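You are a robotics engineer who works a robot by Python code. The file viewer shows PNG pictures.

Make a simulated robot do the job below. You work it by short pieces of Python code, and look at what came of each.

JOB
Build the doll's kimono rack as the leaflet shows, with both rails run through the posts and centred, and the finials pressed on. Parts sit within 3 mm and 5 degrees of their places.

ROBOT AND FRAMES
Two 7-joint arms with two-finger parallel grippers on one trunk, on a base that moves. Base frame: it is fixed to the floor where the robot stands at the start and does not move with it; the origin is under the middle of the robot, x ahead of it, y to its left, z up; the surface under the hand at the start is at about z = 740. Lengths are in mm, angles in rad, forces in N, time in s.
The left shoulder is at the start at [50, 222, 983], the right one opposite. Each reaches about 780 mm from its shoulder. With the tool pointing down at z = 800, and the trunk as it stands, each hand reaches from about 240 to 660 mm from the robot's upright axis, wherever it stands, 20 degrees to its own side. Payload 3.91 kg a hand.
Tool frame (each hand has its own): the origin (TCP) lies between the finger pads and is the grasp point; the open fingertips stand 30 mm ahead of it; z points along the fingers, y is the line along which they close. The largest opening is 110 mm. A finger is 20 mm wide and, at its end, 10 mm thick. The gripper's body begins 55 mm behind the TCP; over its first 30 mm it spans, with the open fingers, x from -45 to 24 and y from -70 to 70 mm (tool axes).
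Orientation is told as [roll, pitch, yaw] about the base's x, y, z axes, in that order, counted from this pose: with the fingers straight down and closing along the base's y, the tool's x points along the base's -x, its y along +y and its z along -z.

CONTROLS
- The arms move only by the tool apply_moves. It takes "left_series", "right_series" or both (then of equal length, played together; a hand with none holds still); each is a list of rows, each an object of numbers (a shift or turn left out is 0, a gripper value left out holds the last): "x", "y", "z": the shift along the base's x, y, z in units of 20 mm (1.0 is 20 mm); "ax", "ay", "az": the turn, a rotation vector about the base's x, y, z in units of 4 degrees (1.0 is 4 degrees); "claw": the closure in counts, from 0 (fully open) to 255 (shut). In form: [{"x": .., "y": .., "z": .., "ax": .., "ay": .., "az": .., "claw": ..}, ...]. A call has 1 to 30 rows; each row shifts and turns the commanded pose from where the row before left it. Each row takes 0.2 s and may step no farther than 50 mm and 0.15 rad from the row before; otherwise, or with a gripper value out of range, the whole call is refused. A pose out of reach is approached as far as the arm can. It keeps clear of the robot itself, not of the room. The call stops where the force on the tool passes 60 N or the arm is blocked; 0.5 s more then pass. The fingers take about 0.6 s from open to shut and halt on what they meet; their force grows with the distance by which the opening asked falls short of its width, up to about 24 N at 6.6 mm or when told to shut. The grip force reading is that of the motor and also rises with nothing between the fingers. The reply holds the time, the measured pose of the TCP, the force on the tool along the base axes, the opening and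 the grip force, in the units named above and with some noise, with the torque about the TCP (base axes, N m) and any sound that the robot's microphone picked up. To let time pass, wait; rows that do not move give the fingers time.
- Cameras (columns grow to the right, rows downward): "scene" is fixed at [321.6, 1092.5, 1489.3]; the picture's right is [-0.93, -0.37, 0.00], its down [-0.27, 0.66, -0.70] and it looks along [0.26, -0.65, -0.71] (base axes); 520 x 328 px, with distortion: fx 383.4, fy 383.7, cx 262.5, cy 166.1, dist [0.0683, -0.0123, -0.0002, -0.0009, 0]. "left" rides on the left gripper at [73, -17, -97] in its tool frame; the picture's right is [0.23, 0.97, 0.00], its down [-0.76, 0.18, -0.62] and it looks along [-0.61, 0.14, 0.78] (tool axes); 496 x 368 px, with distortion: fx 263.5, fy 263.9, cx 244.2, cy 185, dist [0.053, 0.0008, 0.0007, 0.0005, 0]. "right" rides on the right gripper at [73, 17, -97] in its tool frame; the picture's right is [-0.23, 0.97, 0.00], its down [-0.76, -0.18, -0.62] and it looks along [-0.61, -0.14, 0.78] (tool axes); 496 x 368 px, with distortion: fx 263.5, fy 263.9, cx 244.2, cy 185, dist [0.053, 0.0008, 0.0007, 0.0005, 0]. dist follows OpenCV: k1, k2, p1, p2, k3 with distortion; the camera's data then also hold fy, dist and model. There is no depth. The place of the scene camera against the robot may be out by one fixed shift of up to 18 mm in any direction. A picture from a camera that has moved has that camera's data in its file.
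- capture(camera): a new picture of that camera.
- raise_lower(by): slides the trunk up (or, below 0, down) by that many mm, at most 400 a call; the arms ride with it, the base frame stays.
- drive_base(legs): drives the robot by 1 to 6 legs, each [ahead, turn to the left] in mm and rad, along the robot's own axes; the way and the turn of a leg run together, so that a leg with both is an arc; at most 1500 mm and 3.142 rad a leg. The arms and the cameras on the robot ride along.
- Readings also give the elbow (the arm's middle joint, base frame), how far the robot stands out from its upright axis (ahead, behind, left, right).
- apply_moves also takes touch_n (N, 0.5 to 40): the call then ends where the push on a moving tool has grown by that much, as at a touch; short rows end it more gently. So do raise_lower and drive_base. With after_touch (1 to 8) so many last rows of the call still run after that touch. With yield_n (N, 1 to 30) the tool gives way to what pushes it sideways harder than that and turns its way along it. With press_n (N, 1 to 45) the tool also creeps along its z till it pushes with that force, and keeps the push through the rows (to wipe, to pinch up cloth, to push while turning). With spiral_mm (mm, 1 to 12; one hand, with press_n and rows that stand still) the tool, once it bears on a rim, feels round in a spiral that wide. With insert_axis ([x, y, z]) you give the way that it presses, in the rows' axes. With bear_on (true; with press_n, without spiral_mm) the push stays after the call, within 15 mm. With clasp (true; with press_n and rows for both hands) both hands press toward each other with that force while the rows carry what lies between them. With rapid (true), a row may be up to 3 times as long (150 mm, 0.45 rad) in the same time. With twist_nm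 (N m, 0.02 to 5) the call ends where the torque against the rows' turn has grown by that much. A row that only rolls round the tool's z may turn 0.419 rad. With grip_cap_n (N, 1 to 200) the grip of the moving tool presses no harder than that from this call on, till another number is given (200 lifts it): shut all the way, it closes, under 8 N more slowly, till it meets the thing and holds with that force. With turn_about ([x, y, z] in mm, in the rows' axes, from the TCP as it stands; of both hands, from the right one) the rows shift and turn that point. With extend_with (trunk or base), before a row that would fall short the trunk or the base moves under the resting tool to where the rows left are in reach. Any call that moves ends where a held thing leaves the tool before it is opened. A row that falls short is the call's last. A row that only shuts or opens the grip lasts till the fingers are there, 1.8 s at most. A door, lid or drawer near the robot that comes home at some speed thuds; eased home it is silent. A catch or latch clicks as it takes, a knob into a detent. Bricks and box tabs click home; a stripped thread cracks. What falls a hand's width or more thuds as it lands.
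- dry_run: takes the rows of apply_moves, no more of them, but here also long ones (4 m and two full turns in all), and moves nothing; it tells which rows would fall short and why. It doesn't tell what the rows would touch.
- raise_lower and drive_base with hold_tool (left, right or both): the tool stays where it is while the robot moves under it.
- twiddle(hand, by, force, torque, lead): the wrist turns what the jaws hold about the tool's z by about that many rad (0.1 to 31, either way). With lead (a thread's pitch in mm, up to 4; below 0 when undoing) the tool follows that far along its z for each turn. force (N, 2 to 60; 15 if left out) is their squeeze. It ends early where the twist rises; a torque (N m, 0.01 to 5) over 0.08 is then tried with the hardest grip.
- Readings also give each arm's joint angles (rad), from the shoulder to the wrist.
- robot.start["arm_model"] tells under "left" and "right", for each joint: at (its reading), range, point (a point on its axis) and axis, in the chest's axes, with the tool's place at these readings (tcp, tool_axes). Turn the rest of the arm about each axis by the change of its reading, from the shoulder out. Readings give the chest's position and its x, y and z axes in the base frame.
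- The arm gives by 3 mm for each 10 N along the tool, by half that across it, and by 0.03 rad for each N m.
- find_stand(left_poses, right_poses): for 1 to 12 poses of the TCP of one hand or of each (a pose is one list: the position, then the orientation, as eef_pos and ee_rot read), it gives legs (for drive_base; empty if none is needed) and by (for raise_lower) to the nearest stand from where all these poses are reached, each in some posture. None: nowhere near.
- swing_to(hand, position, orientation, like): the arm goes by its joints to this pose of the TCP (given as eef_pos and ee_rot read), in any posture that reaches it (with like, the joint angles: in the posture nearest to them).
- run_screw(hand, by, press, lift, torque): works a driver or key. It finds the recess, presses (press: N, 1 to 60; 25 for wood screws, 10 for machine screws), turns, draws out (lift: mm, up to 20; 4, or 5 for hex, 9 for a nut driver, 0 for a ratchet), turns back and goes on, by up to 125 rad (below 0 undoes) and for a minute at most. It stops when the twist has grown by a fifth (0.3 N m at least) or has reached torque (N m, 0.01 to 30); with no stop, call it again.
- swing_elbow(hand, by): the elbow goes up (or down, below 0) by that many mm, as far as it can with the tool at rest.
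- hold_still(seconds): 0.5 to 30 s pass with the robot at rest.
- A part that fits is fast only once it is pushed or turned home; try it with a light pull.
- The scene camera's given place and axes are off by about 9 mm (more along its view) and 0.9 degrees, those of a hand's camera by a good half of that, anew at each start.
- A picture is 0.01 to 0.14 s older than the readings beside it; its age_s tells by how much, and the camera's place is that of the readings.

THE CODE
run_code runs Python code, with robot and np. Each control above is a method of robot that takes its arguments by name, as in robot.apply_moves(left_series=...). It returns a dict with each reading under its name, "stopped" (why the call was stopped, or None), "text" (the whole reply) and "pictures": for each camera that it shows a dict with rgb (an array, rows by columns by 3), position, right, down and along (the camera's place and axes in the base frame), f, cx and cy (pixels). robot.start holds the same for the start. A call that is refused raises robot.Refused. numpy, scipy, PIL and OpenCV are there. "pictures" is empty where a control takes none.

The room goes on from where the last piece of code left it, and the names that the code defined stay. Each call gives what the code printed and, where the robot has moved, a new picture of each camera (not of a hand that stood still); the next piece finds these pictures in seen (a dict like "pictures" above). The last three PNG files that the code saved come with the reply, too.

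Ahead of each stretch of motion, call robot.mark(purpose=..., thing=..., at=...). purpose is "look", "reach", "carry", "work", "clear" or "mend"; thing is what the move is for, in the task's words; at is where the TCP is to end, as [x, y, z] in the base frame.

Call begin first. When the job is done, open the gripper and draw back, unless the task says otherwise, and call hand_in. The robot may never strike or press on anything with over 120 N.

Request:
begin()

```text
The code runs in /workdir/runs/start0.
t: 0.0
left_eef_pos: [315.3, 461.4, 1059.0]
left_ee_rot: [0.0, -0.001, 0.0]
left_force: [-0.3, -0.3, 0.3]
left_wrist_torque: [0.01, -0.04, 0.0]
left_gripper_width: 109.8
left_finger_force: 0.1
left_joint angles: [0.127, 2.093, 0.262, 1.555, 2.121, -1.932, 0.124]
left_elbow: [49.3, 477.7, 1138.0]
right_eef_pos: [464.2, 33.8, 1002.6]
right_ee_rot: [0.001, 0.001, 0.001]
right_force: [0.3, 0.3, 0.0]
right_wrist_torque: [0.0, -0.01, 0.03]
right_gripper_width: 110.0
right_finger_force: 0.1
right_joint angles: [1.836, -0.037, -1.203, 1.028, 1.627, -2.011, 1.127]
right_elbow: [333.5, -193.2, 1066.2]
trunk travel left (down, up): [-225.0, 257.0]
robot x, y, heading: [1.2, 2.0, -0.001]
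stands out: [509.0, 293.0, 542.0, 293.0]
chest position: [-0.4, 0.1, 983.2]
chest axes: [[1.0, 0.0, 0.0], [0.0, 1.0, 0.0], [0.0, 0.0, 1.0]]
at 0 s; pictures: scene, right, left
```

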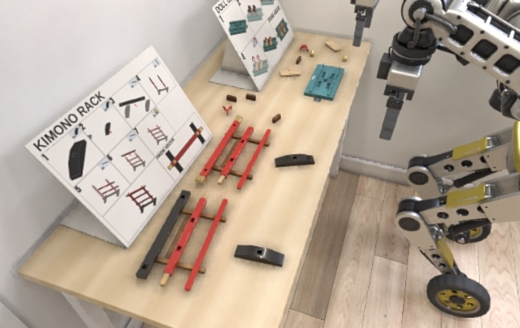

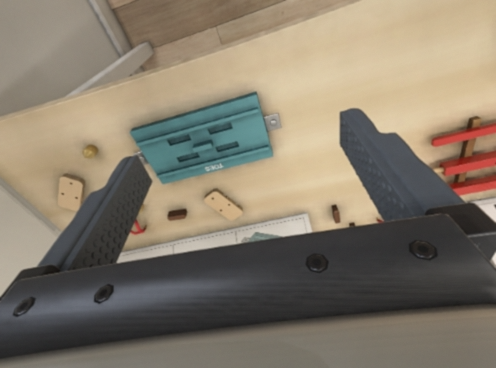

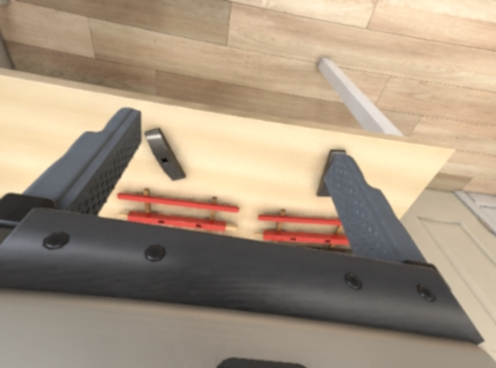

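```python
from PIL import Image
import cv2, json
st=robot.start
print(st.keys())
for k,v in st.items():
    if k not in('pictures','text','arm_model'): print(k,v)
print(json.dumps(st['arm_model'],default=str))
for k,p in st['pictures'].items():
    print(k,{a:b for a,b in p.items() if a!='rgb'})
def up(img,box,s,name):
    im=Image.fromarray(img).crop(box); im=im.resize((int(im.width*s),int(im.height*s)),Image.LANCZOS); im.save(name)
sc=st['pictures']['scene']['rgb']
up(sc,(15,35,225,255),5,'a.png')
up(sc,(120,80,330,300),5,'b.png')
up(sc,(190,0,380,130),5,'c.png')
```

```text
dict_keys(['stopped', 'text', 't', 'left_eef_pos', 'left_ee_rot', 'left_force', 'left_wrist_torque', 'left_gripper_width', 'left_finger_force', 'left_joint angles', 'left_elbow', 'right_eef_pos', 'right_ee_rot', 'right_force', 'right_wrist_torque', 'right_gripper_width', 'right_finger_force', 'right_joint angles', 'right_elbow', 'trunk travel left (down, up)', 'robot x, y, heading', 'stands out', 'chest position', 'chest axes', 'pictures', 'arm_model'])
stopped None
t 0.0
left_eef_pos [315.3, 461.4, 1059.0]
left_ee_rot [0.0, -0.001, 0.0]
left_force [-0.3, -0.3, 0.3]
left_wrist_torque [0.01, -0.04, 0.0]
left_gripper_width 109.8
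left_finger_force 0.1
left_joint angles [0.127, 2.093, 0.262, 1.555, 2.121, -1.932, 0.124]
left_elbow [49.3, 477.7, 1138.0]
right_eef_pos [464.2, 33.8, 1002.6]
right_ee_rot [0.001, 0.001, 0.001]
right_force [0.3, 0.3, 0.0]
right_wrist_torque [0.0, -0.01, 0.03]
right_gripper_width 110.0
right_finger_force 0.1
right_joint angles [1.836, -0.037, -1.203, 1.028, 1.627, -2.011, 1.127]
right_elbow [333.5, -193.2, 1066.2]
trunk travel left (down, up) [-225.0, 257.0]
robot x, y, heading [1.2, 2.0, -0.001]
stands out [509.0, 293.0, 542.0, 293.0]
chest position [-0.4, 0.1, 983.2]
chest axes [[1.0, 0.0, 0.0], [0.0, 1.0, 0.0], [0.0, 0.0, 1.0]]
{"left": {"at": [0.12776, 2.09178, 0.2625, 1.55579, 2.12005, -1.93225, 0.12392], "range": [[-1.15192, 2.96706], [-0.40143, 2.56563], [-2.56563, 2.56563], [0.03491, 2.51327], [-2.86234, 2.86234], [-2.00713, 2.00713], [-3.00197, 3.00197]], "point": [[50.0, 157.8, 0.0], [50.0, 222.2, 0.0], [44.3, 299.7, 44.1], [49.7, 477.8, 153.9], [133.7, 484.4, 196.2], [315.5, 461.7, 265.5], [315.5, 461.7, 210.5]], "axis": [[0.0, -1.0, 0.0], [0.9918, 0.0, 0.1275], [0.0635, -0.8673, -0.4937], [0.3641, 0.4808, -0.7977], [-0.9281, 0.1162, -0.3537], [-0.1241, -0.9923, -0.0002], [-0.0001, -0.0002, 1.0]], "slides": [false, false, false, false, false, false, false], "tcp": [315.5, 461.7, 75.5], "tool_axes": [[-1.0, 0.0006, -0.0001], [0.0006, 1.0, 0.0002], [0.0001, 0.0002, -1.0]]}, "right": {"at": [1.83661, -0.03718, -1.20253, 1.02852, 1.6263, -2.0101, 1.12713], "range": [[-1.15192, 2.96706], [-0.40143, 2.56563], [-2.56563, 2.56563], [0.03491, 2.51327], [-2.86234, 2.86234], [-2.00713, 2.00713], [-3.00197, 3.00197]], "point": [[50.0, -157.8, 0.0], [50.0, -222.2, 0.0], [136.1, -218.9, 23.4], [334.4, -192.5, 84.9], [388.0, -126.2, 125.1], [463.9, 34.0, 208.4], [464.0, 34.0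, 153.4]], "axis": [[0.0, -1.0, 0.0], [0.2627, 0.0, -0.9649], [0.9642, 0.0371, 0.2625], [-0.2322, -0.3598, 0.9037], [0.3879, 0.8177, 0.4252], [0.9035, -0.4286, 0.0001], [0.0, -0.0001, -1.0]], "slides": [false, false, false, false, false, false, false], "tcp": [464.0, 34.0, 18.4], "tool_axes": [[-1.0, -0.0007, 0.0], [-0.0007, 1.0, -0.0001], [0.0, -0.0001, -1.0]]}}
scene {'position': array([ 321.6, 1092.5, 1489.3]), 'right': array([-0.9274, -0.3742,  0.    ]), 'down': array([-0.2654,  0.6578, -0.7049]), 'along': array([ 0.2638, -0.6537, -0.7093]), 'f': 383.4, 'cx': 262.5, 'cy': 166.1, 'fy': 383.7, 'dist': array([ 0.0683, -0.0123, -0.0002, -0.0009,  0.    ]), 'model': 'radial', 'age_s': 0.095}
right {'position': array([ 391.2,   51.8, 1098.8]), 'right': array([2.280e-01, 9.737e-01, 6.000e-04]), 'down': array([ 0.7613, -0.1786,  0.6232]), 'along': array([ 0.6069, -0.1417, -0.782 ]), 'f': 263.5, 'cx': 244.2, 'cy': 185.0, 'fy': 263.9, 'dist': array([0.053 , 0.0008, 0.0007, 0.0005, 0.    ]), 'model': 'radial', 'age_s': 0.096}
left {'position': array([ 242.9,  445.7, 1156.9]), 'right': array([-0.2276,  0.9738, -0.0016]), 'down': array([0.7611, 0.1789, 0.6234]), 'along': array([ 0.6074,  0.1407, -0.7819]), 'f': 263.5, 'cx': 244.2, 'cy': 185.0, 'fy': 263.9, 'dist': array([0.053 , 0.0008, 0.0007, 0.0005, 0.    ]), 'model': 'radial', 'age_s': 0.086}
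at 0 s; pictures: a.png, b.png, c.png
```

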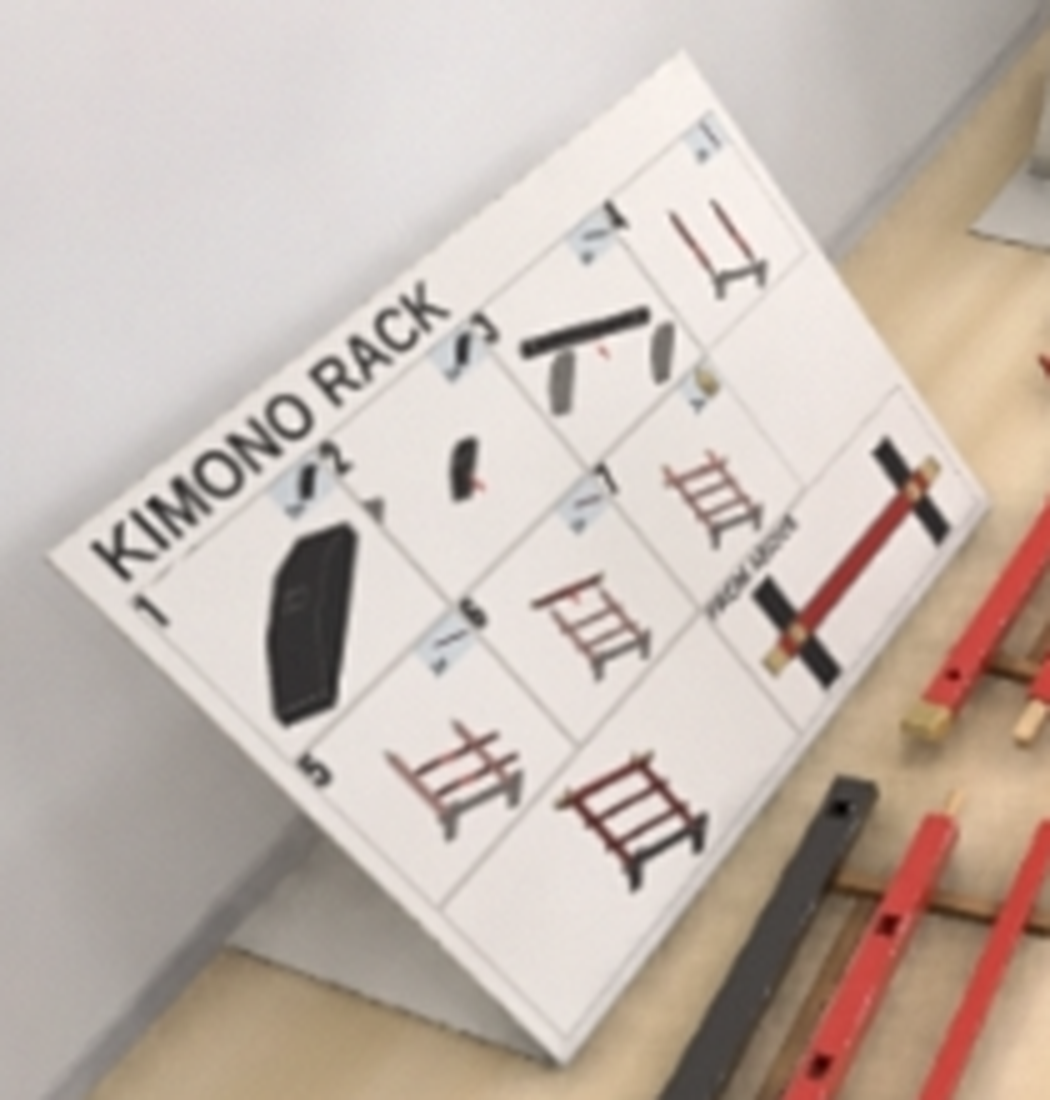

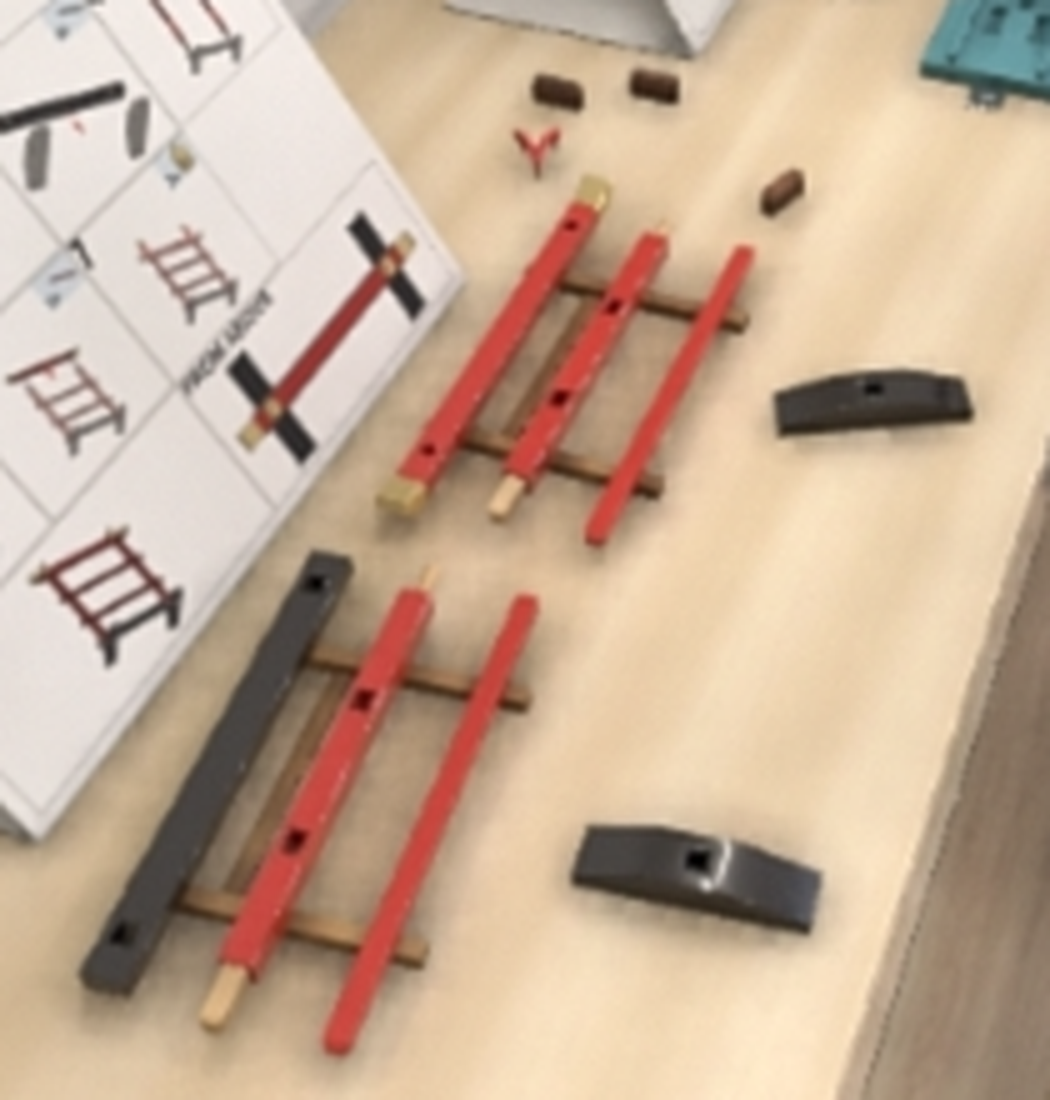

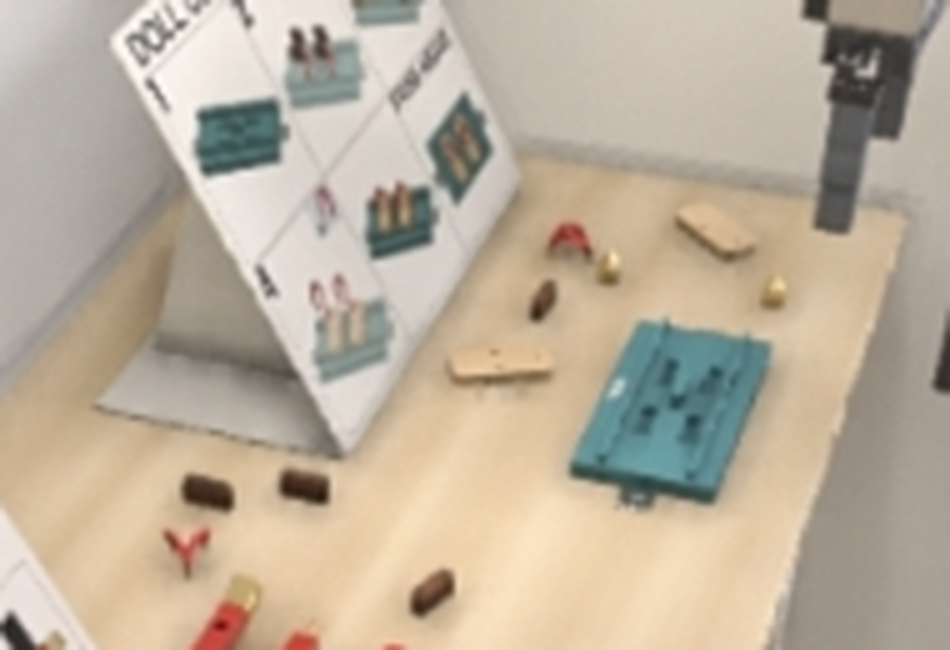

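```python
def cap(name,n=1):
    ps=[robot.capture(camera=name)['pictures'][name] for _ in range(n)]
    p=dict(ps[-1]); p['rgb']=np.mean([q['rgb'].astype(float) for q in ps],0).round().astype(np.uint8)
    for k in('position','right','down','along'): p[k]=np.mean([q[k] for q in ps],0)
    return p
def K(p): return np.array([[p['f'],0,p['cx']],[0,p['fy'],p['cy']],[0,0,1.]])
def Rc(p):
    R=np.array([p['right'],p['down'],p['along']]).T
    u,s,vt=np.linalg.svd(R); return u@vt
def ray(p,uv):
    n=cv2.undistortPoints(np.array([[uv]],float),K(p),np.array(p['dist']))[0,0]
    d=Rc(p)@np.array([n[0],n[1],1.]); return d/np.linalg.norm(d)
def onz(p,uv,z):
    d=ray(p,uv); return p['position']+d*(z-p['position'][2])/d[2]
def proj(p,X):
    X=np.atleast_2d(np.array(X,float)); c=(X-p['position'])@Rc(p)
    return cv2.projectPoints(c,np.zeros(3),np.zeros(3),K(p),np.array(p['dist']))[0][:,0]
def tri(*pu):
    A=np.zeros((3,3));b=np.zeros(3)
    for p,uv in pu:
        d=ray(p,uv);M=np.eye(3)-np.outer(d,d);A+=M;b+=M@p['position']
    X=np.linalg.solve(A,b); return X,[float(np.linalg.norm(np.cross(X-p['position'],ray(p,uv)))) for p,uv in pu]
def ortho(p,x0,x1,y0,y1,z,s,name=None,grid=50):
    # picture: up=+x, left=+y
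    xs=np.arange(x1,x0,-1/s); ys=np.arange(y1,y0,-1/s)
    Y,X=np.meshgrid(ys,xs); P=np.stack([X,Y,np.full_like(X,z)],-1).reshape(-1,3)
    c=(P-p['position'])@Rc(p); x=c[:,0]/c[:,2];y=c[:,1]/c[:,2];r2=x*x+y*y;k1,k2,p1,p2,k3=p['dist']
    f=1+k1*r2+k2*r2*r2
    u=p['f']*(x*f+2*p1*x*y+p2*(r2+2*x*x))+p['cx']; v=p['fy']*(y*f+p1*(r2+2*y*y)+2*p2*x*y)+p['cy']
    u[(c[:,2]<=0)|(r2>2.5)]=-10
    im=cv2.remap(p['rgb'],u.reshape(X.shape).astype(np.float32),v.reshape(X.shape).astype(np.float32),cv2.INTER_CUBIC)
    if grid:
        ov=im.copy()
        for g in np.arange(np.ceil(x0/grid)*grid,x1,grid):
            r=int(round((x1-g)*s)); cv2.line(ov,(0,r),(im.shape[1],r),(0,120,255),1); cv2.putText(im,str(int(g)),(2,r-2),0,0.4,(0,0,255),1);cv2.putText(ov,str(int(g)),(2,r-2),0,0.4,(0,0,255),1)
        for g in np.arange(np.ceil(y0/grid)*grid,y1,grid):
            r=int(round((y1-g)*s)); cv2.line(ov,(r,0),(r,im.shape[0]),(0,120,255),1); cv2.putText(im,str(int(g)),(r+2,12),0,0.4,(0,0,255),1);cv2.putText(ov,str(int(g)),(r+2,12),0,0.4,(0,0,255),1)
        im=cv2.addWeighted(im,.65,ov,.35,0)
    if name: Image.fromarray(im).save(name)
    return im
np.set_printoptions(precision=2,suppress=True,linewidth=150)
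S0=cap('scene',8);L0=cap('left',6);R0=cap('right',6)
ortho(S0,300,900,-400,1000,740,1.1,'a.png')
ortho(L0,300,700,150,900,740,1.8,'b.png')
ortho(R0,300,800,-400,450,740,1.6,'c.png')
print(robot.capture(camera='scene')['text'])
```

```text
taken
at 0 s; pictures: a.png, b.png, c.png
```

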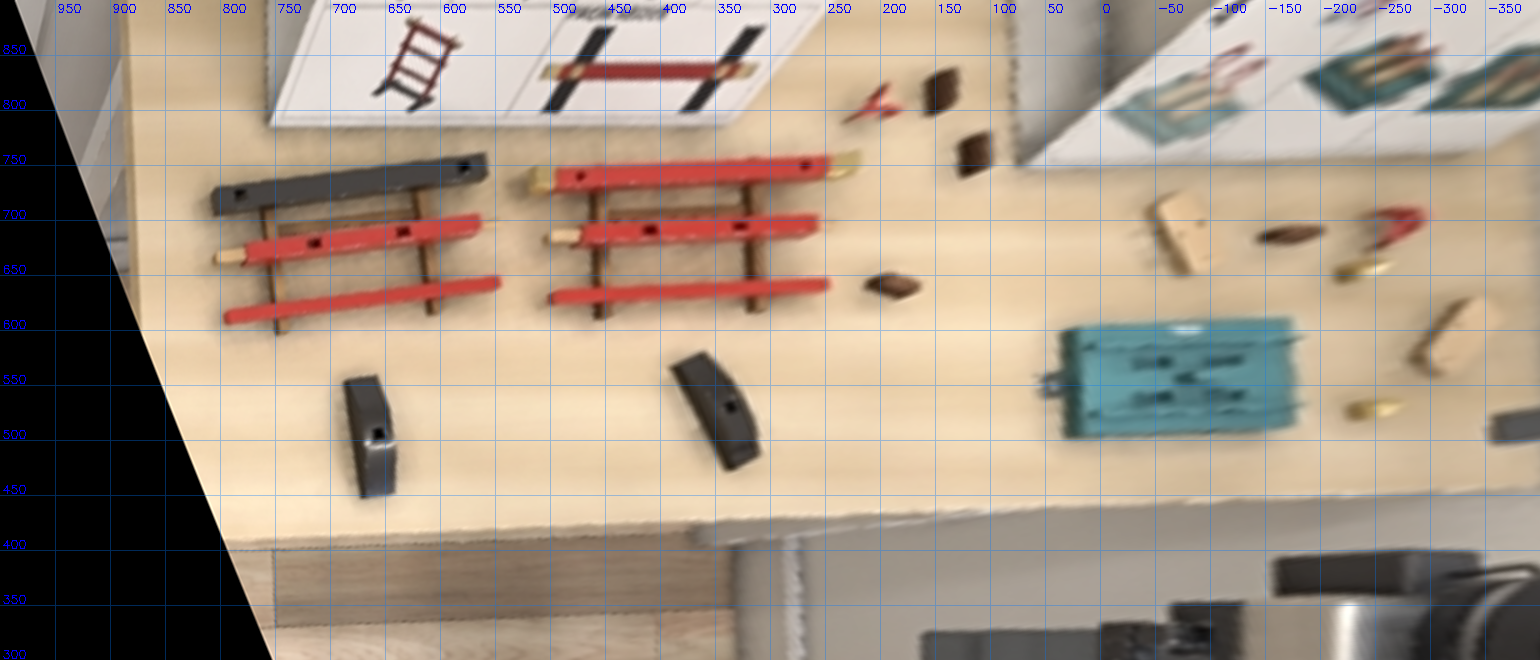

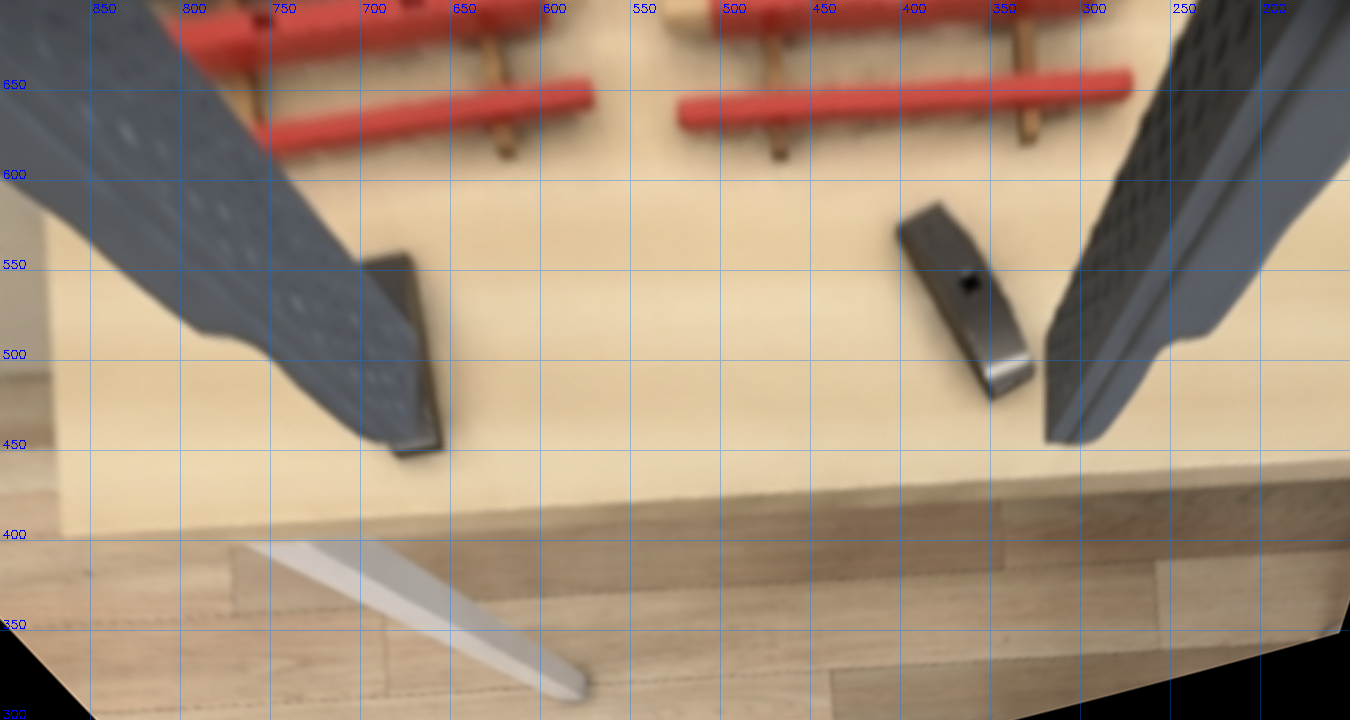

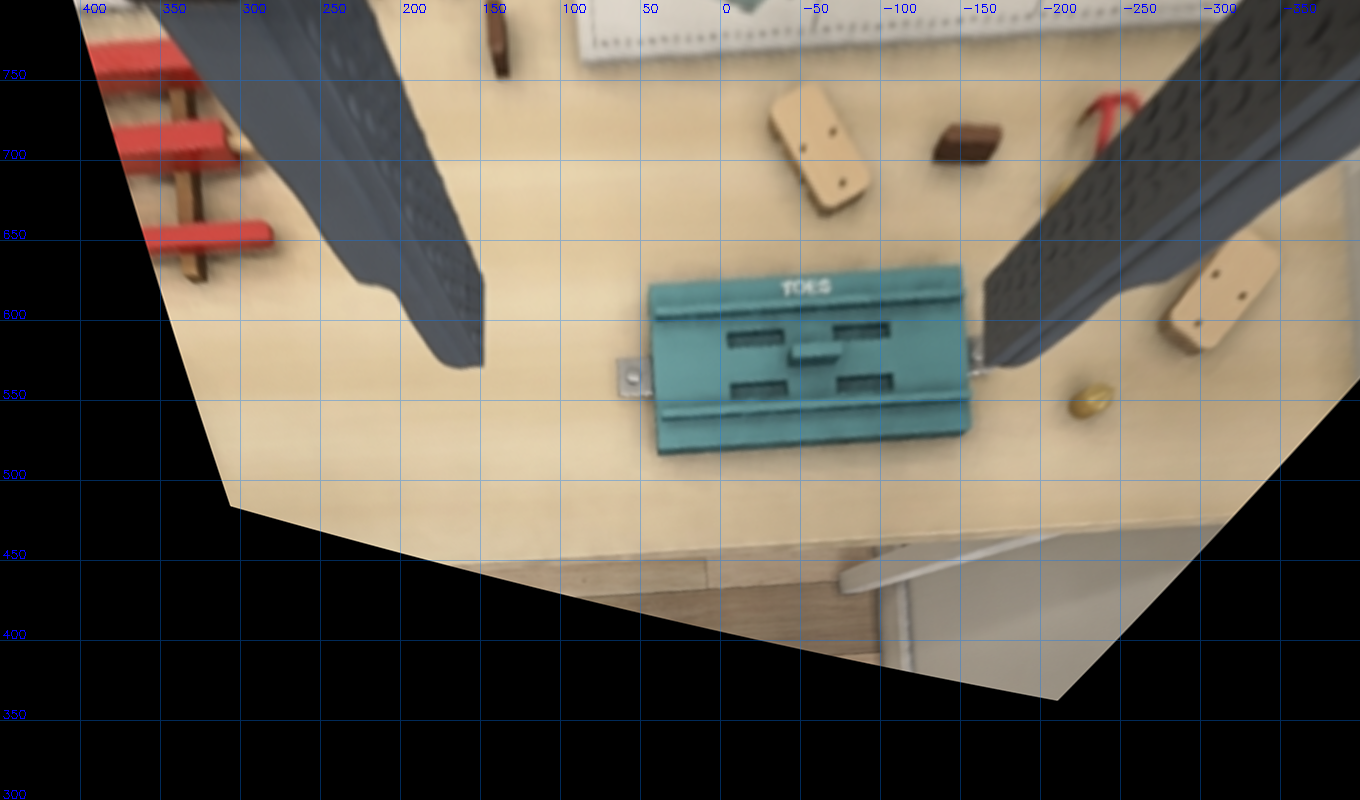

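```python
S0=cap('scene',24)
und=lambda p,pts: cv2.undistortPoints(np.array(pts,float).reshape(-1,1,2),K(p),np.array(p['dist']))[:,0]
def rectify(p,cor,W,H,name):
    n=und(p,cor); Hm=cv2.getPerspectiveTransform(np.float32([[0,0],[W,0],[W,H],[0,H]]),np.float32(n*1000))
    U,V=np.meshgrid(np.arange(W),np.arange(H)); q=np.stack([U,V,np.ones_like(U)],-1)@Hm.T; q=q[...,:2]/q[...,2:]/1000
    x,y=q[...,0],q[...,1];r2=x*x+y*y;k1,k2,p1,p2,k3=p['dist'];f=1+k1*r2+k2*r2*r2
    u=p['f']*(x*f+2*p1*x*y+p2*(r2+2*x*x))+p['cx']; v=p['fy']*(y*f+p1*(r2+2*y*y)+2*p2*x*y)+p['cy']
    im=cv2.remap(p['rgb'],u.astype(np.float32),v.astype(np.float32),cv2.INTER_LANCZOS4)
    Image.fromarray(im).save(name); return im
cor=[(15+47/5-.5,35+552/5-.5),(15+684/5-.5,35+50/5-.5),(15+992/5-.5,35+505/5-.5),(15+563/5-.5,35+1065/5-.5)]
im=rectify(S0,cor,1500,1200,'a.png')
A=onz(S0,cor[3],740);B=onz(S0,cor[2],740);print(A,B,np.linalg.norm(A-B))
n=(B-A)/np.linalg.norm(B-A)
for c,P0 in((cor[0],A),(cor[1],B)):
    d=ray(S0,c); t=(P0-S0['position'])@n/(d@n); print(S0['position']+t*d)
up(S0['rgb'],(120,100,330,300),6,'b.png')
```

```text
[786.43 755.83 740.  ] [785.77 337.99 740.  ] 417.8470569027874
[934.83 755.6  999.74]
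[935.82 337.75 999.09]
at 0 s; pictures: a.png, b.png
```

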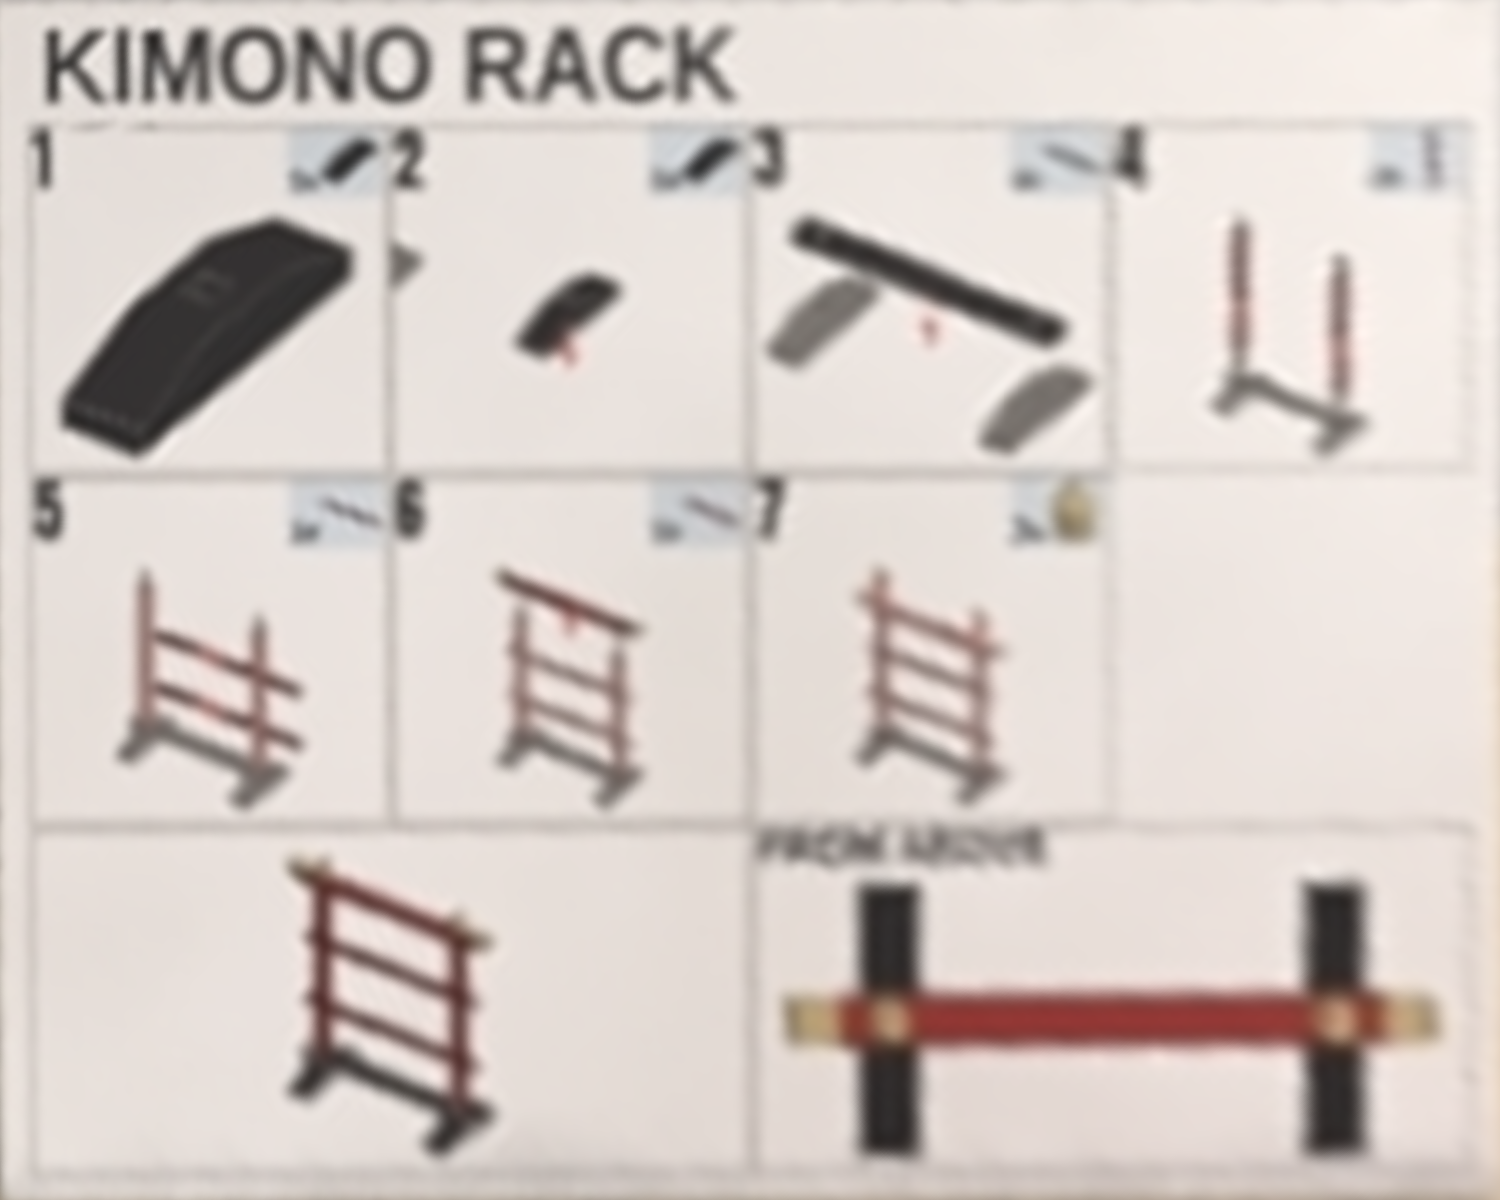

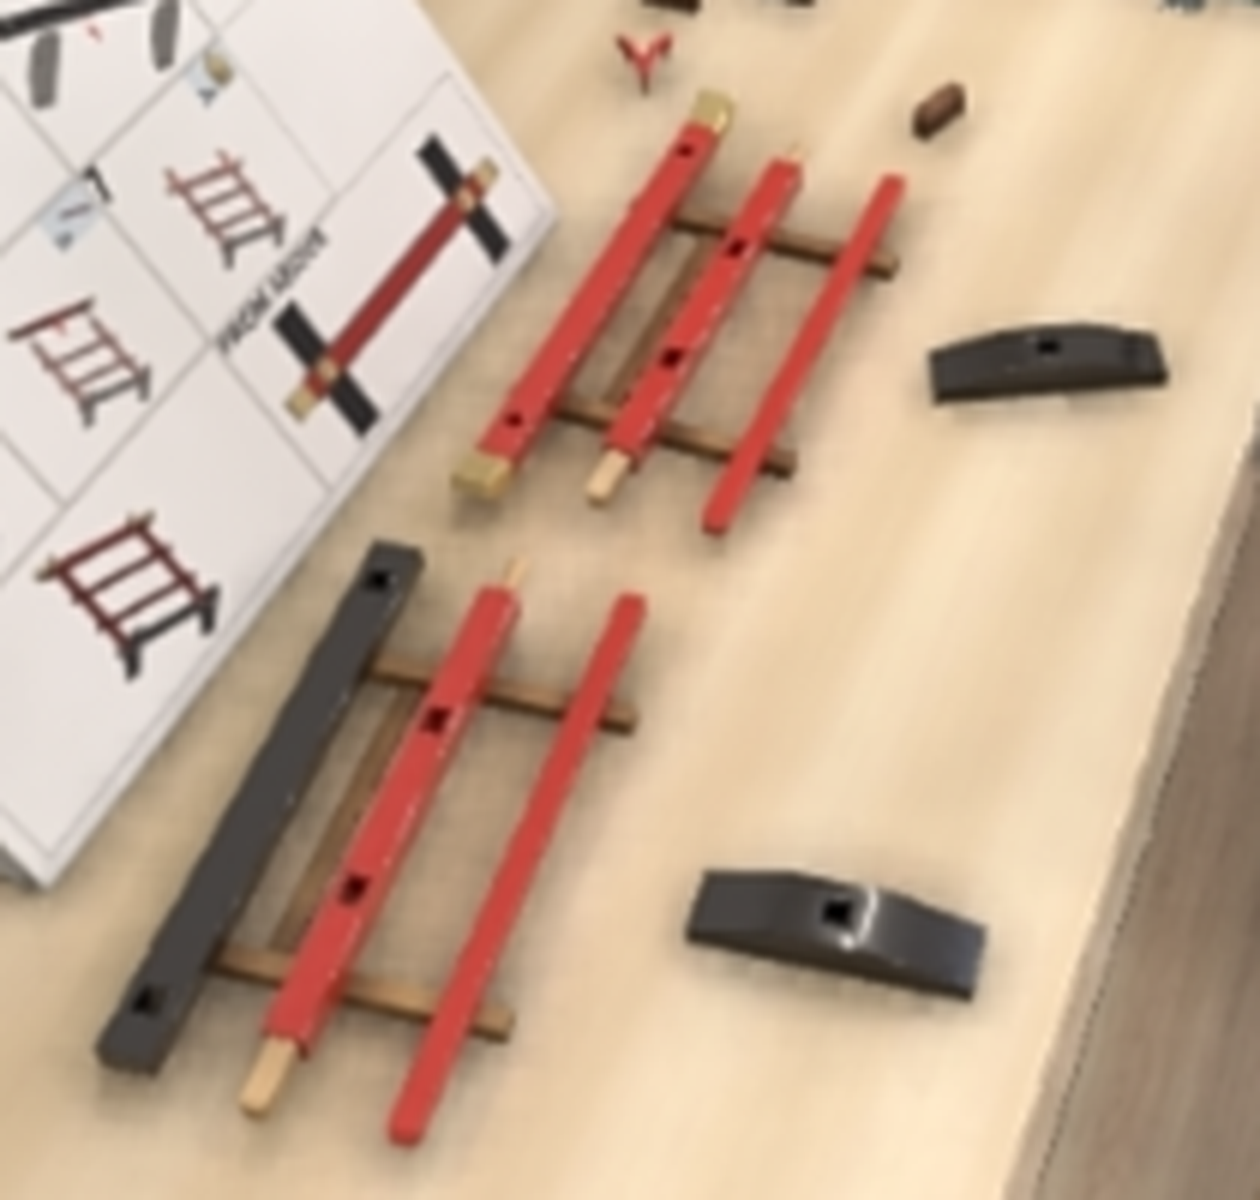

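```python
im=Image.fromarray(S0['rgb']).crop((280,0,520,328)).resize((240*4,328*4),Image.LANCZOS); im=np.array(im)
for z,c in((0,(0,0,255)),(400,(0,200,0)),(740,(255,0,255))):
    t=np.linspace(0,2*np.pi,80); P=np.stack([293*np.cos(t),293*np.sin(t),z+0*t],1)
    uv=(proj(S0,P)-[280,0]+.5)*4; cv2.polylines(im,[uv.astype(np.int32)],True,c,1)
uv=(proj(S0,[[0,0,0],[0,0,1000]])-[280,0]+.5)*4; cv2.polylines(im,[uv.astype(np.int32)],True,(255,0,0),1)
Image.fromarray(im).save('a.png')
print([m for m in dir(robot) if not m.startswith('_')])
pi=np.pi
r=robot.find_stand(left_poses=[[735,700,775,0,0,-pi/2],[745,385,775,0,0,-pi/2]],right_poses=[[660,-215,775,0,0,0],[545,-225,775,0,0,0]])
print(r)
r=robot.dry_run(left_series=[{'x':10,'z':-5,'az':-22}])
print(r)
for y in (100,130,160,200,250): 
    d=ray(S0,(410,222)); print(y,S0['position']+d*(y-S0['position'][1])/d[1])
for y in (200,250,293): 
    d=ray(S0,(455,300)); print(y,S0['position']+d*(y-S0['position'][1])/d[1])
```

```text
['Refused', 'start']
{'stopped': None, 'text': 'legs: [[0.0, 0.644], [375.0, 0.0], [0.0, -0.644]]\nby: 0.0', 'legs': [[0.0, 0.644], [375.0, 0.0], [0.0, -0.644]], 'by': 0.0, 'pictures': {}}
{'stopped': None, 'text': 'every row is in reach', 'every row is in reach': '', 'pictures': {}}
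100 [140.77 100.   341.67]
130 [146.23 130.   376.36]
160 [151.7  160.   411.05]
200 [158.99 200.   457.3 ]
250 [168.1  250.   515.11]
200 [-90.17 200.   105.98]
250 [-67.1  250.   183.48]
293 [-47.27 293.   250.12]
at 0 s; pictures: scene, a.png
```

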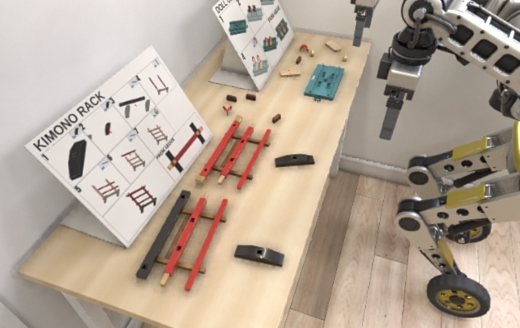

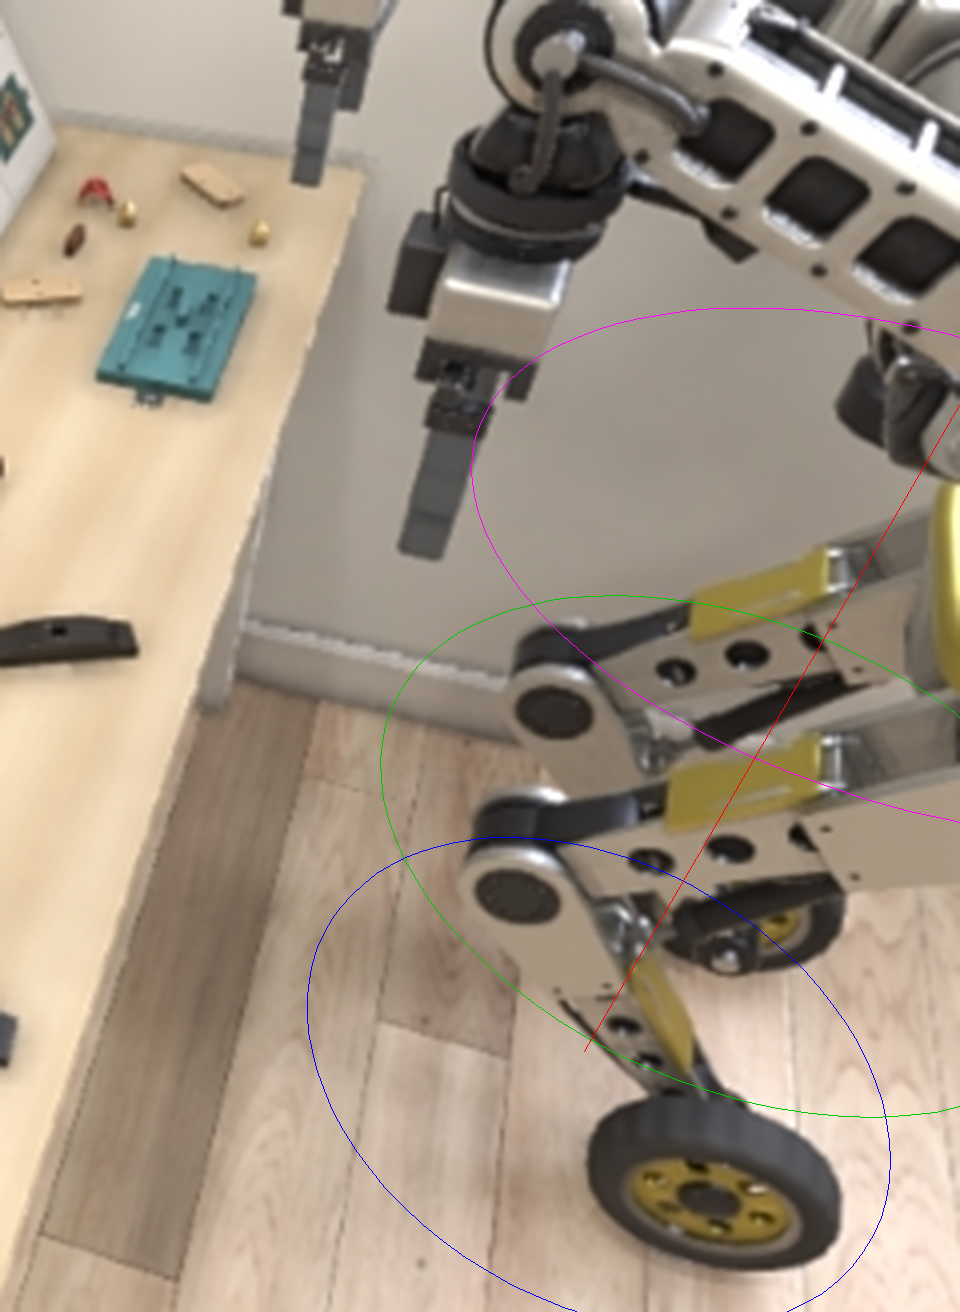

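```python
from scipy.spatial.transform import Rotation as Ro, Slerp
from scipy.optimize import least_squares
AM=st['arm_model']; D0=np.diag([-1.,1,-1]); rad=np.radians
def rpy2R(r): return Ro.from_euler('xyz',r).as_matrix()@D0
def R2rpy(R): return Ro.from_matrix(R@D0).as_euler('xyz')
def Rx(a): return Ro.from_rotvec([rad(a),0,0]).as_matrix()
def Ry(a): return Ro.from_rotvec([0,rad(a),0]).as_matrix()
def Rz(a): return Ro.from_rotvec([0,0,rad(a)]).as_matrix()
def rod(a,t):
    k=np.array([[0,-a[2],a[1]],[a[2],0,-a[0]],[-a[1],a[0],0]]); return np.eye(3)+np.sin(t)*k+(1-np.cos(t))*k@k
def fk(h,q,chest):
    m=AM[h];R=np.eye(3);t=np.zeros(3);pts=[]
    for i in range(7):
        a=np.array(m['axis'][i]);a=a/np.linalg.norm(a);p=np.array(m['point'][i]);pts.append(R@p+t+chest)
        Ri=rod(a,q[i]-m['at'][i]); t=R@(p-Ri@p)+t; R=R@Ri
    return R@np.array(m['tcp'])+t+chest,R@np.array(m['tool_axes']).T,pts
def ik(h,P,R,chest,q0,w=0.02):
    lo,hi=np.array(AM[h]['range']).T
    def f(q):
        p,r,_=fk(h,q,chest)
        return np.r_[(p-P)/10,Ro.from_matrix(r@R.T).as_rotvec()*20,w*(q-q0),0.05*((q-(lo+hi)/2)/((hi-lo)/2))**4]
    s=least_squares(f,np.clip(q0,lo+.03,hi-.03),bounds=(lo+.02,hi-.02))
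    p,r,pts=fk(h,s.x,chest)
    return s.x,np.linalg.norm(p-P),np.degrees(np.linalg.norm(Ro.from_matrix(r@R.T).as_rotvec())),pts
def chain(h,poses,chest,q0,P0,R0):
    q=np.array(q0)
    for name,P,R in poses:
        P=np.array(P,float); sl=Slerp([0,1],Ro.from_matrix([R0,R])); worst=0
        for s in np.linspace(0,1,7)[1:]:
            q,e,a,pts=ik(h,P0+(P-P0)*s,sl(s).as_matrix(),chest,q); worst=max(worst,e)
        print(f'{name:10s} err {e:5.1f} {a:4.1f} worst {worst:5.1f} q',q,'elbow',pts[3].round(),'wrist',pts[5].round())
        P0,R0=P,R
for chest in ([210,300,983.],):
    chest=np.array(chest); print(chest)
    A=Rz(-90)@D0  # camera on +y side
    B=Rz(90)@D0   # camera on -y side
    L=[('footL',[503,668,775],Rz(8)@D0),('footLput',[520,327,775],D0),
       ('stretch',[735,700,780],A),('stput',[520,230,795],A),
       ('postL',[675,730,775],Rx(35)@A),('postLput',[520,340,835],Rx(-55)@A),
       ('railL',[615,790,770],Rx(-40)@A),('railin',[520,580,855],Rx(-40)@A),('railend',[520,375,855],Rx(-40)@A),
       ('railR',[635,500,770],Rx(-40)@A),('railin2',[520,580,935],Rx(-40)@A),('railend2',[520,375,935],Rx(-40)@A),
       ('top',[745,385,780],A),('topup',[520,230,1050],A)]
    chain('left',L,chest,st['left_joint angles'],np.array(st['left_eef_pos'])+chest-[0,0,983],D0)
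    Rr=[('footR',[528,355,775],Rz(28)@D0),('footRput',[520,133,775],D0),
       ('postR',[690,425,775],Rx(35)@A),('mid',[560,300,900],Rx(45)@D0),('postRput',[520,120,835],Rx(55)@B),
       ('fin1',[545,-225,775],D0),('fin1put',[520,327,1050],D0),('fin2',[660,-215,775],D0),('fin2put',[520,133,1050],D0)]
    chain('right',Rr,chest,st['right_joint angles'],np.array(st['right_eef_pos'])+chest-[0,0,983],D0)
ps=[robot.capture(camera='left')['pictures']['left'] for _ in range(6)]
for p in ps: print(p['position'],p['along']*1000,p['right']*1000)
```

```text
[210. 300. 983.]
footL      err   0.0  0.0 worst   0.0 q [ 0.09  1.87 -0.32  2.27  1.66 -1.21  0.76] elbow [ 272.  809. 1065.] wrist [503. 668. 965.]
footLput   err  47.0 10.8 worst  47.0 q [-1.13  2.55  1.11  2.29  1.71 -1.    1.58] elbow [ 496.  674. 1084.] wrist [515. 406. 979.]
stretch    err   0.0  0.0 worst  14.8 q [-1.09  2.38  0.6   1.19  2.16 -1.17 -1.44] elbow [ 465.  720. 1071.] wrist [735. 700. 970.]
stput      err 102.4 21.7 worst 102.4 q [-1.13  2.55  1.2   2.28  1.75 -0.88  0.03] elbow [ 496.  674. 1086.] wrist [ 511.  398. 1001.]
postL      err   0.0  0.0 worst  61.5 q [-1.    2.37  0.52  1.64  1.47 -1.33 -0.83] elbow [ 455.  723. 1087.] wrist [675. 621. 931.]
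postLput   err   0.0  0.0 worst   0.0 q [-1.07  2.25  0.84  2.34  2.4  -0.26 -0.94] elbow [ 441.  744. 1067.] wrist [520. 496. 944.]
railL      err   0.0  0.0 worst   0.0 q [-1.09  1.95  0.49  1.01  2.73 -1.48 -2.12] elbow [ 374.  795. 1022.] wrist [615. 912. 916.]
railin     err   0.0  0.0 worst   0.0 q [-0.29  1.38  0.47  2.14  2.11 -1.46 -1.04] elbow [264. 816. 932.] wrist [ 520.  702. 1001.]
railend    err   0.0  0.0 worst   0.0 q [ 1.07  0.94 -0.94  2.35  1.69 -1.25 -0.26] elbow [430. 753. 903.] wrist [ 520.  497. 1001.]
railR      err   0.0  0.0 worst   0.0 q [ 0.95  1.08 -1.    1.81  1.88 -1.24 -1.02] elbow [392. 777. 901.] wrist [635. 622. 916.]
railin2    err   0.0  0.0 worst   0.0 q [ 1.07  1.6  -0.72  2.08  2.35 -1.49 -0.99] elbow [271. 820. 994.] wrist [ 520.  702. 1081.]
railend2   err   0.0  0.0 worst   0.0 q [ 1.43  0.94 -1.01  2.29  1.95 -1.27 -0.19] elbow [449. 753. 967.] wrist [ 520.  497. 1081.]
top        err   0.0  0.0 worst   0.0 q [ 1.63  0.31 -1.72  1.21  1.67 -1.47 -0.68] elbow [549. 595. 998.] wrist [745. 385. 970.]
topup      err   0.0  0.0 worst   0.0 q [ 2.32  0.03 -1.53  1.43  2.31 -1.71 -0.09] elbow [ 478.  511. 1186.] wrist [ 520.  230. 1240.]
footR      err   0.0  0.0 worst   0.0 q [ 1.72  0.08 -1.76  1.84  1.67 -1.36  1.25] elbow [ 556.   73. 1023.] wrist [528. 355. 965.]
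footRput   err   0.0  0.0 worst   0.0 q [ 1.69  0.91 -1.78  2.34  1.55 -1.44  1.42] elbow [ 456. -146. 1003.] wrist [520. 133. 965.]
postR      err   0.0  0.0 worst   0.0 q [ 1.39  0.12 -1.49  1.28  1.67 -1.03  2.64] elbow [554.  62. 932.] wrist [690. 316. 931.]
mid        err   0.0  0.0 worst   0.0 q [ 1.37  0.7  -1.16  2.14  1.72 -1.11  1.4 ] elbow [ 496. -101.  944.] wrist [ 560.  166. 1034.]
postRput   err   0.0  0.0 worst   0.0 q [ 0.37  1.44 -0.47  2.26  2.22 -0.99 -1.08] elbow [ 294. -216.  944.] wrist [520. -36. 944.]
fin1       err   0.0  0.0 worst   0.0 q [ 0.63  1.69 -0.78  1.7   1.64 -1.42  0.05] elbow [ 260. -219. 1008.] wrist [ 545. -225.  965.]
fin1put    err  66.2 17.9 worst  66.2 q [-0.79  2.55  1.57  1.97  2.33 -1.4   1.43] elbow [ 443.  -73. 1165.] wrist [ 496.  206. 1218.]
fin2       err   0.0  0.0 worst  18.6 q [-0.88  2.11  0.37  1.26  2.11 -1.16 -0.09] elbow [ 394. -174. 1070.] wrist [ 660. -215.  965.]
fin2put    err   0.0  0.0 worst   0.0 q [-0.48  2.4   1.18  1.92  2.42 -1.71  1.07] elbow [ 373. -110. 1185.] wrist [ 520.  133. 1240.]
[ 242.9  445.7 1156.9] [ 607.4  140.7 -781.9] [-227.6  973.8   -1.6]
[ 242.9  445.7 1156.9] [ 607.4  140.7 -781.9] [-227.6  973.8   -1.6]
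[ 242.9  445.7 1156.9] [ 607.4  140.7 -781.9] [-227.6  973.8   -1.6]
[ 242.9  445.7 1156.9] [ 607.4  140.7 -781.9] [-227.6  973.8   -1.6]
[ 242.9  445.7 1156.9] [ 607.4  140.7 -781.9] [-227.6  973.8   -1.6]
[ 242.9  445.7 1156.9] [ 607.4  140.7 -781.9] [-227.6  973.8   -1.6]
at 0 s; pictures: none, as the robot has not moved
```

```python
LOG=[]
def show(r,keys=None):
    print('stopped:',r['stopped'])
    for l in r['text'].split('\n'):
        if any(s in l for s in('chest axes','stands out','trunk travel')): continue
        print(l)
    global last; last=r; LOG.append({k:v for k,v in r.items() if k!='pictures'})
robot.mark(purpose='reach',thing='feet of the kimono rack (stand at the table)',at=[669,334,1002])
th=np.arctan2(300,205)
r=robot.drive_base(legs=[[0,float(th)],[float(np.hypot(205,300)),0],[0,float(-th)]]); show(r)
```

```text
stopped: None
t: 7.4
left_eef_pos: [533.0, 756.2, 1058.5]
left_ee_rot: [-0.001, 0.0, -0.021]
left_force: [-0.5, -0.6, 0.0]
left_wrist_torque: [0.01, 0.0, -0.02]
left_gripper_width: 109.8
left_finger_force: 0.0
left_joint angles: [0.127, 2.091, 0.264, 1.555, 2.119, -1.932, 0.124]
left_elbow: [268.5, 776.5, 1136.1]
right_eef_pos: [673.0, 323.6, 1000.7]
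right_ee_rot: [0.001, 0.0, -0.019]
right_force: [0.6, -0.3, -0.3]
right_wrist_torque: [-0.02, -0.01, -0.03]
right_gripper_width: 110.0
right_finger_force: 0.1
right_joint angles: [1.834, -0.035, -1.201, 1.033, 1.625, -2.011, 1.129]
right_elbow: [540.0, 98.2, 1068.3]
robot x, y, heading: [211.5, 297.5, -0.022]
chest position: [208.0, 299.7, 983.6]
at 7 s; pictures: scene, right, left
```

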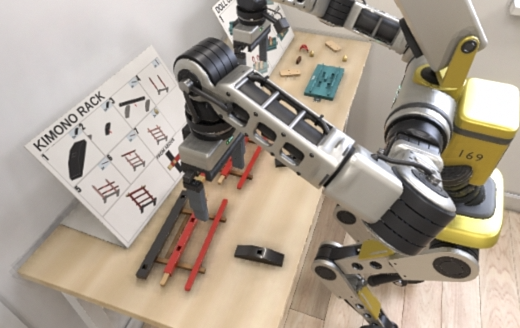

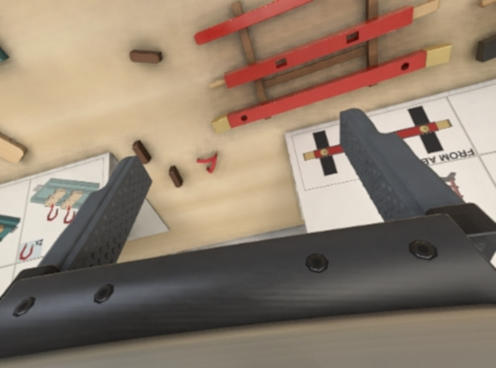

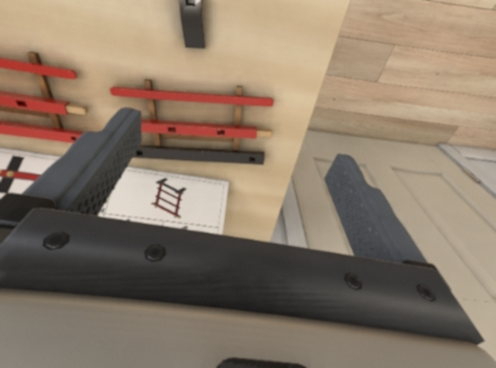

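```python
S1=cap('scene',12);L1=cap('left',12);R1=cap('right',12)
for h,p in(('left',L1),('right',R1)):
    Rt=rpy2R(last[h+'_ee_rot']);print(h,Rt.T@(p['position']-last[h+'_eef_pos']),(Rt.T@Rc(p)).T*1000)
for h,p in(('left',L0),('right',R0)):
    Rt=rpy2R(st[h+'_ee_rot']);print(h,Rt.T@(p['position']-st[h+'_eef_pos']),(Rt.T@Rc(p)).T*1000)
up(R1['rgb'],(170,0,496,200),4.5,'a.png')
up(L1['rgb'],(0,0,326,200),4.5,'b.png')
a=ortho(R1,600,800,200,600,765,3.5);b=ortho(L1,600,800,450,850,765,3.5)
Image.fromarray(np.vstack([a,b])).save('c.png')
```

```text
left [ 72.77 -16.53 -97.98] [[ 225.82  974.17   -1.45]
 [-761.94  175.7  -623.37]
 [-607.01  141.88  781.93]]
right [ 73.72  16.5  -97.18] [[-228.81  973.47    0.64]
 [-761.29 -178.53 -623.34]
 [-606.69 -143.12  781.95]]
left [ 72.3  -15.7  -97.97] [[ 227.59  973.76    1.36]
 [-761.75  178.91 -622.68]
 [-606.58  140.68  782.48]]
right [ 73.08  18.17 -96.11] [[-228.97  973.43    0.19]
 [-760.55 -178.77 -624.18]
 [-607.57 -143.06  781.28]]
at 7 s; pictures: a.png, b.png, c.png
```

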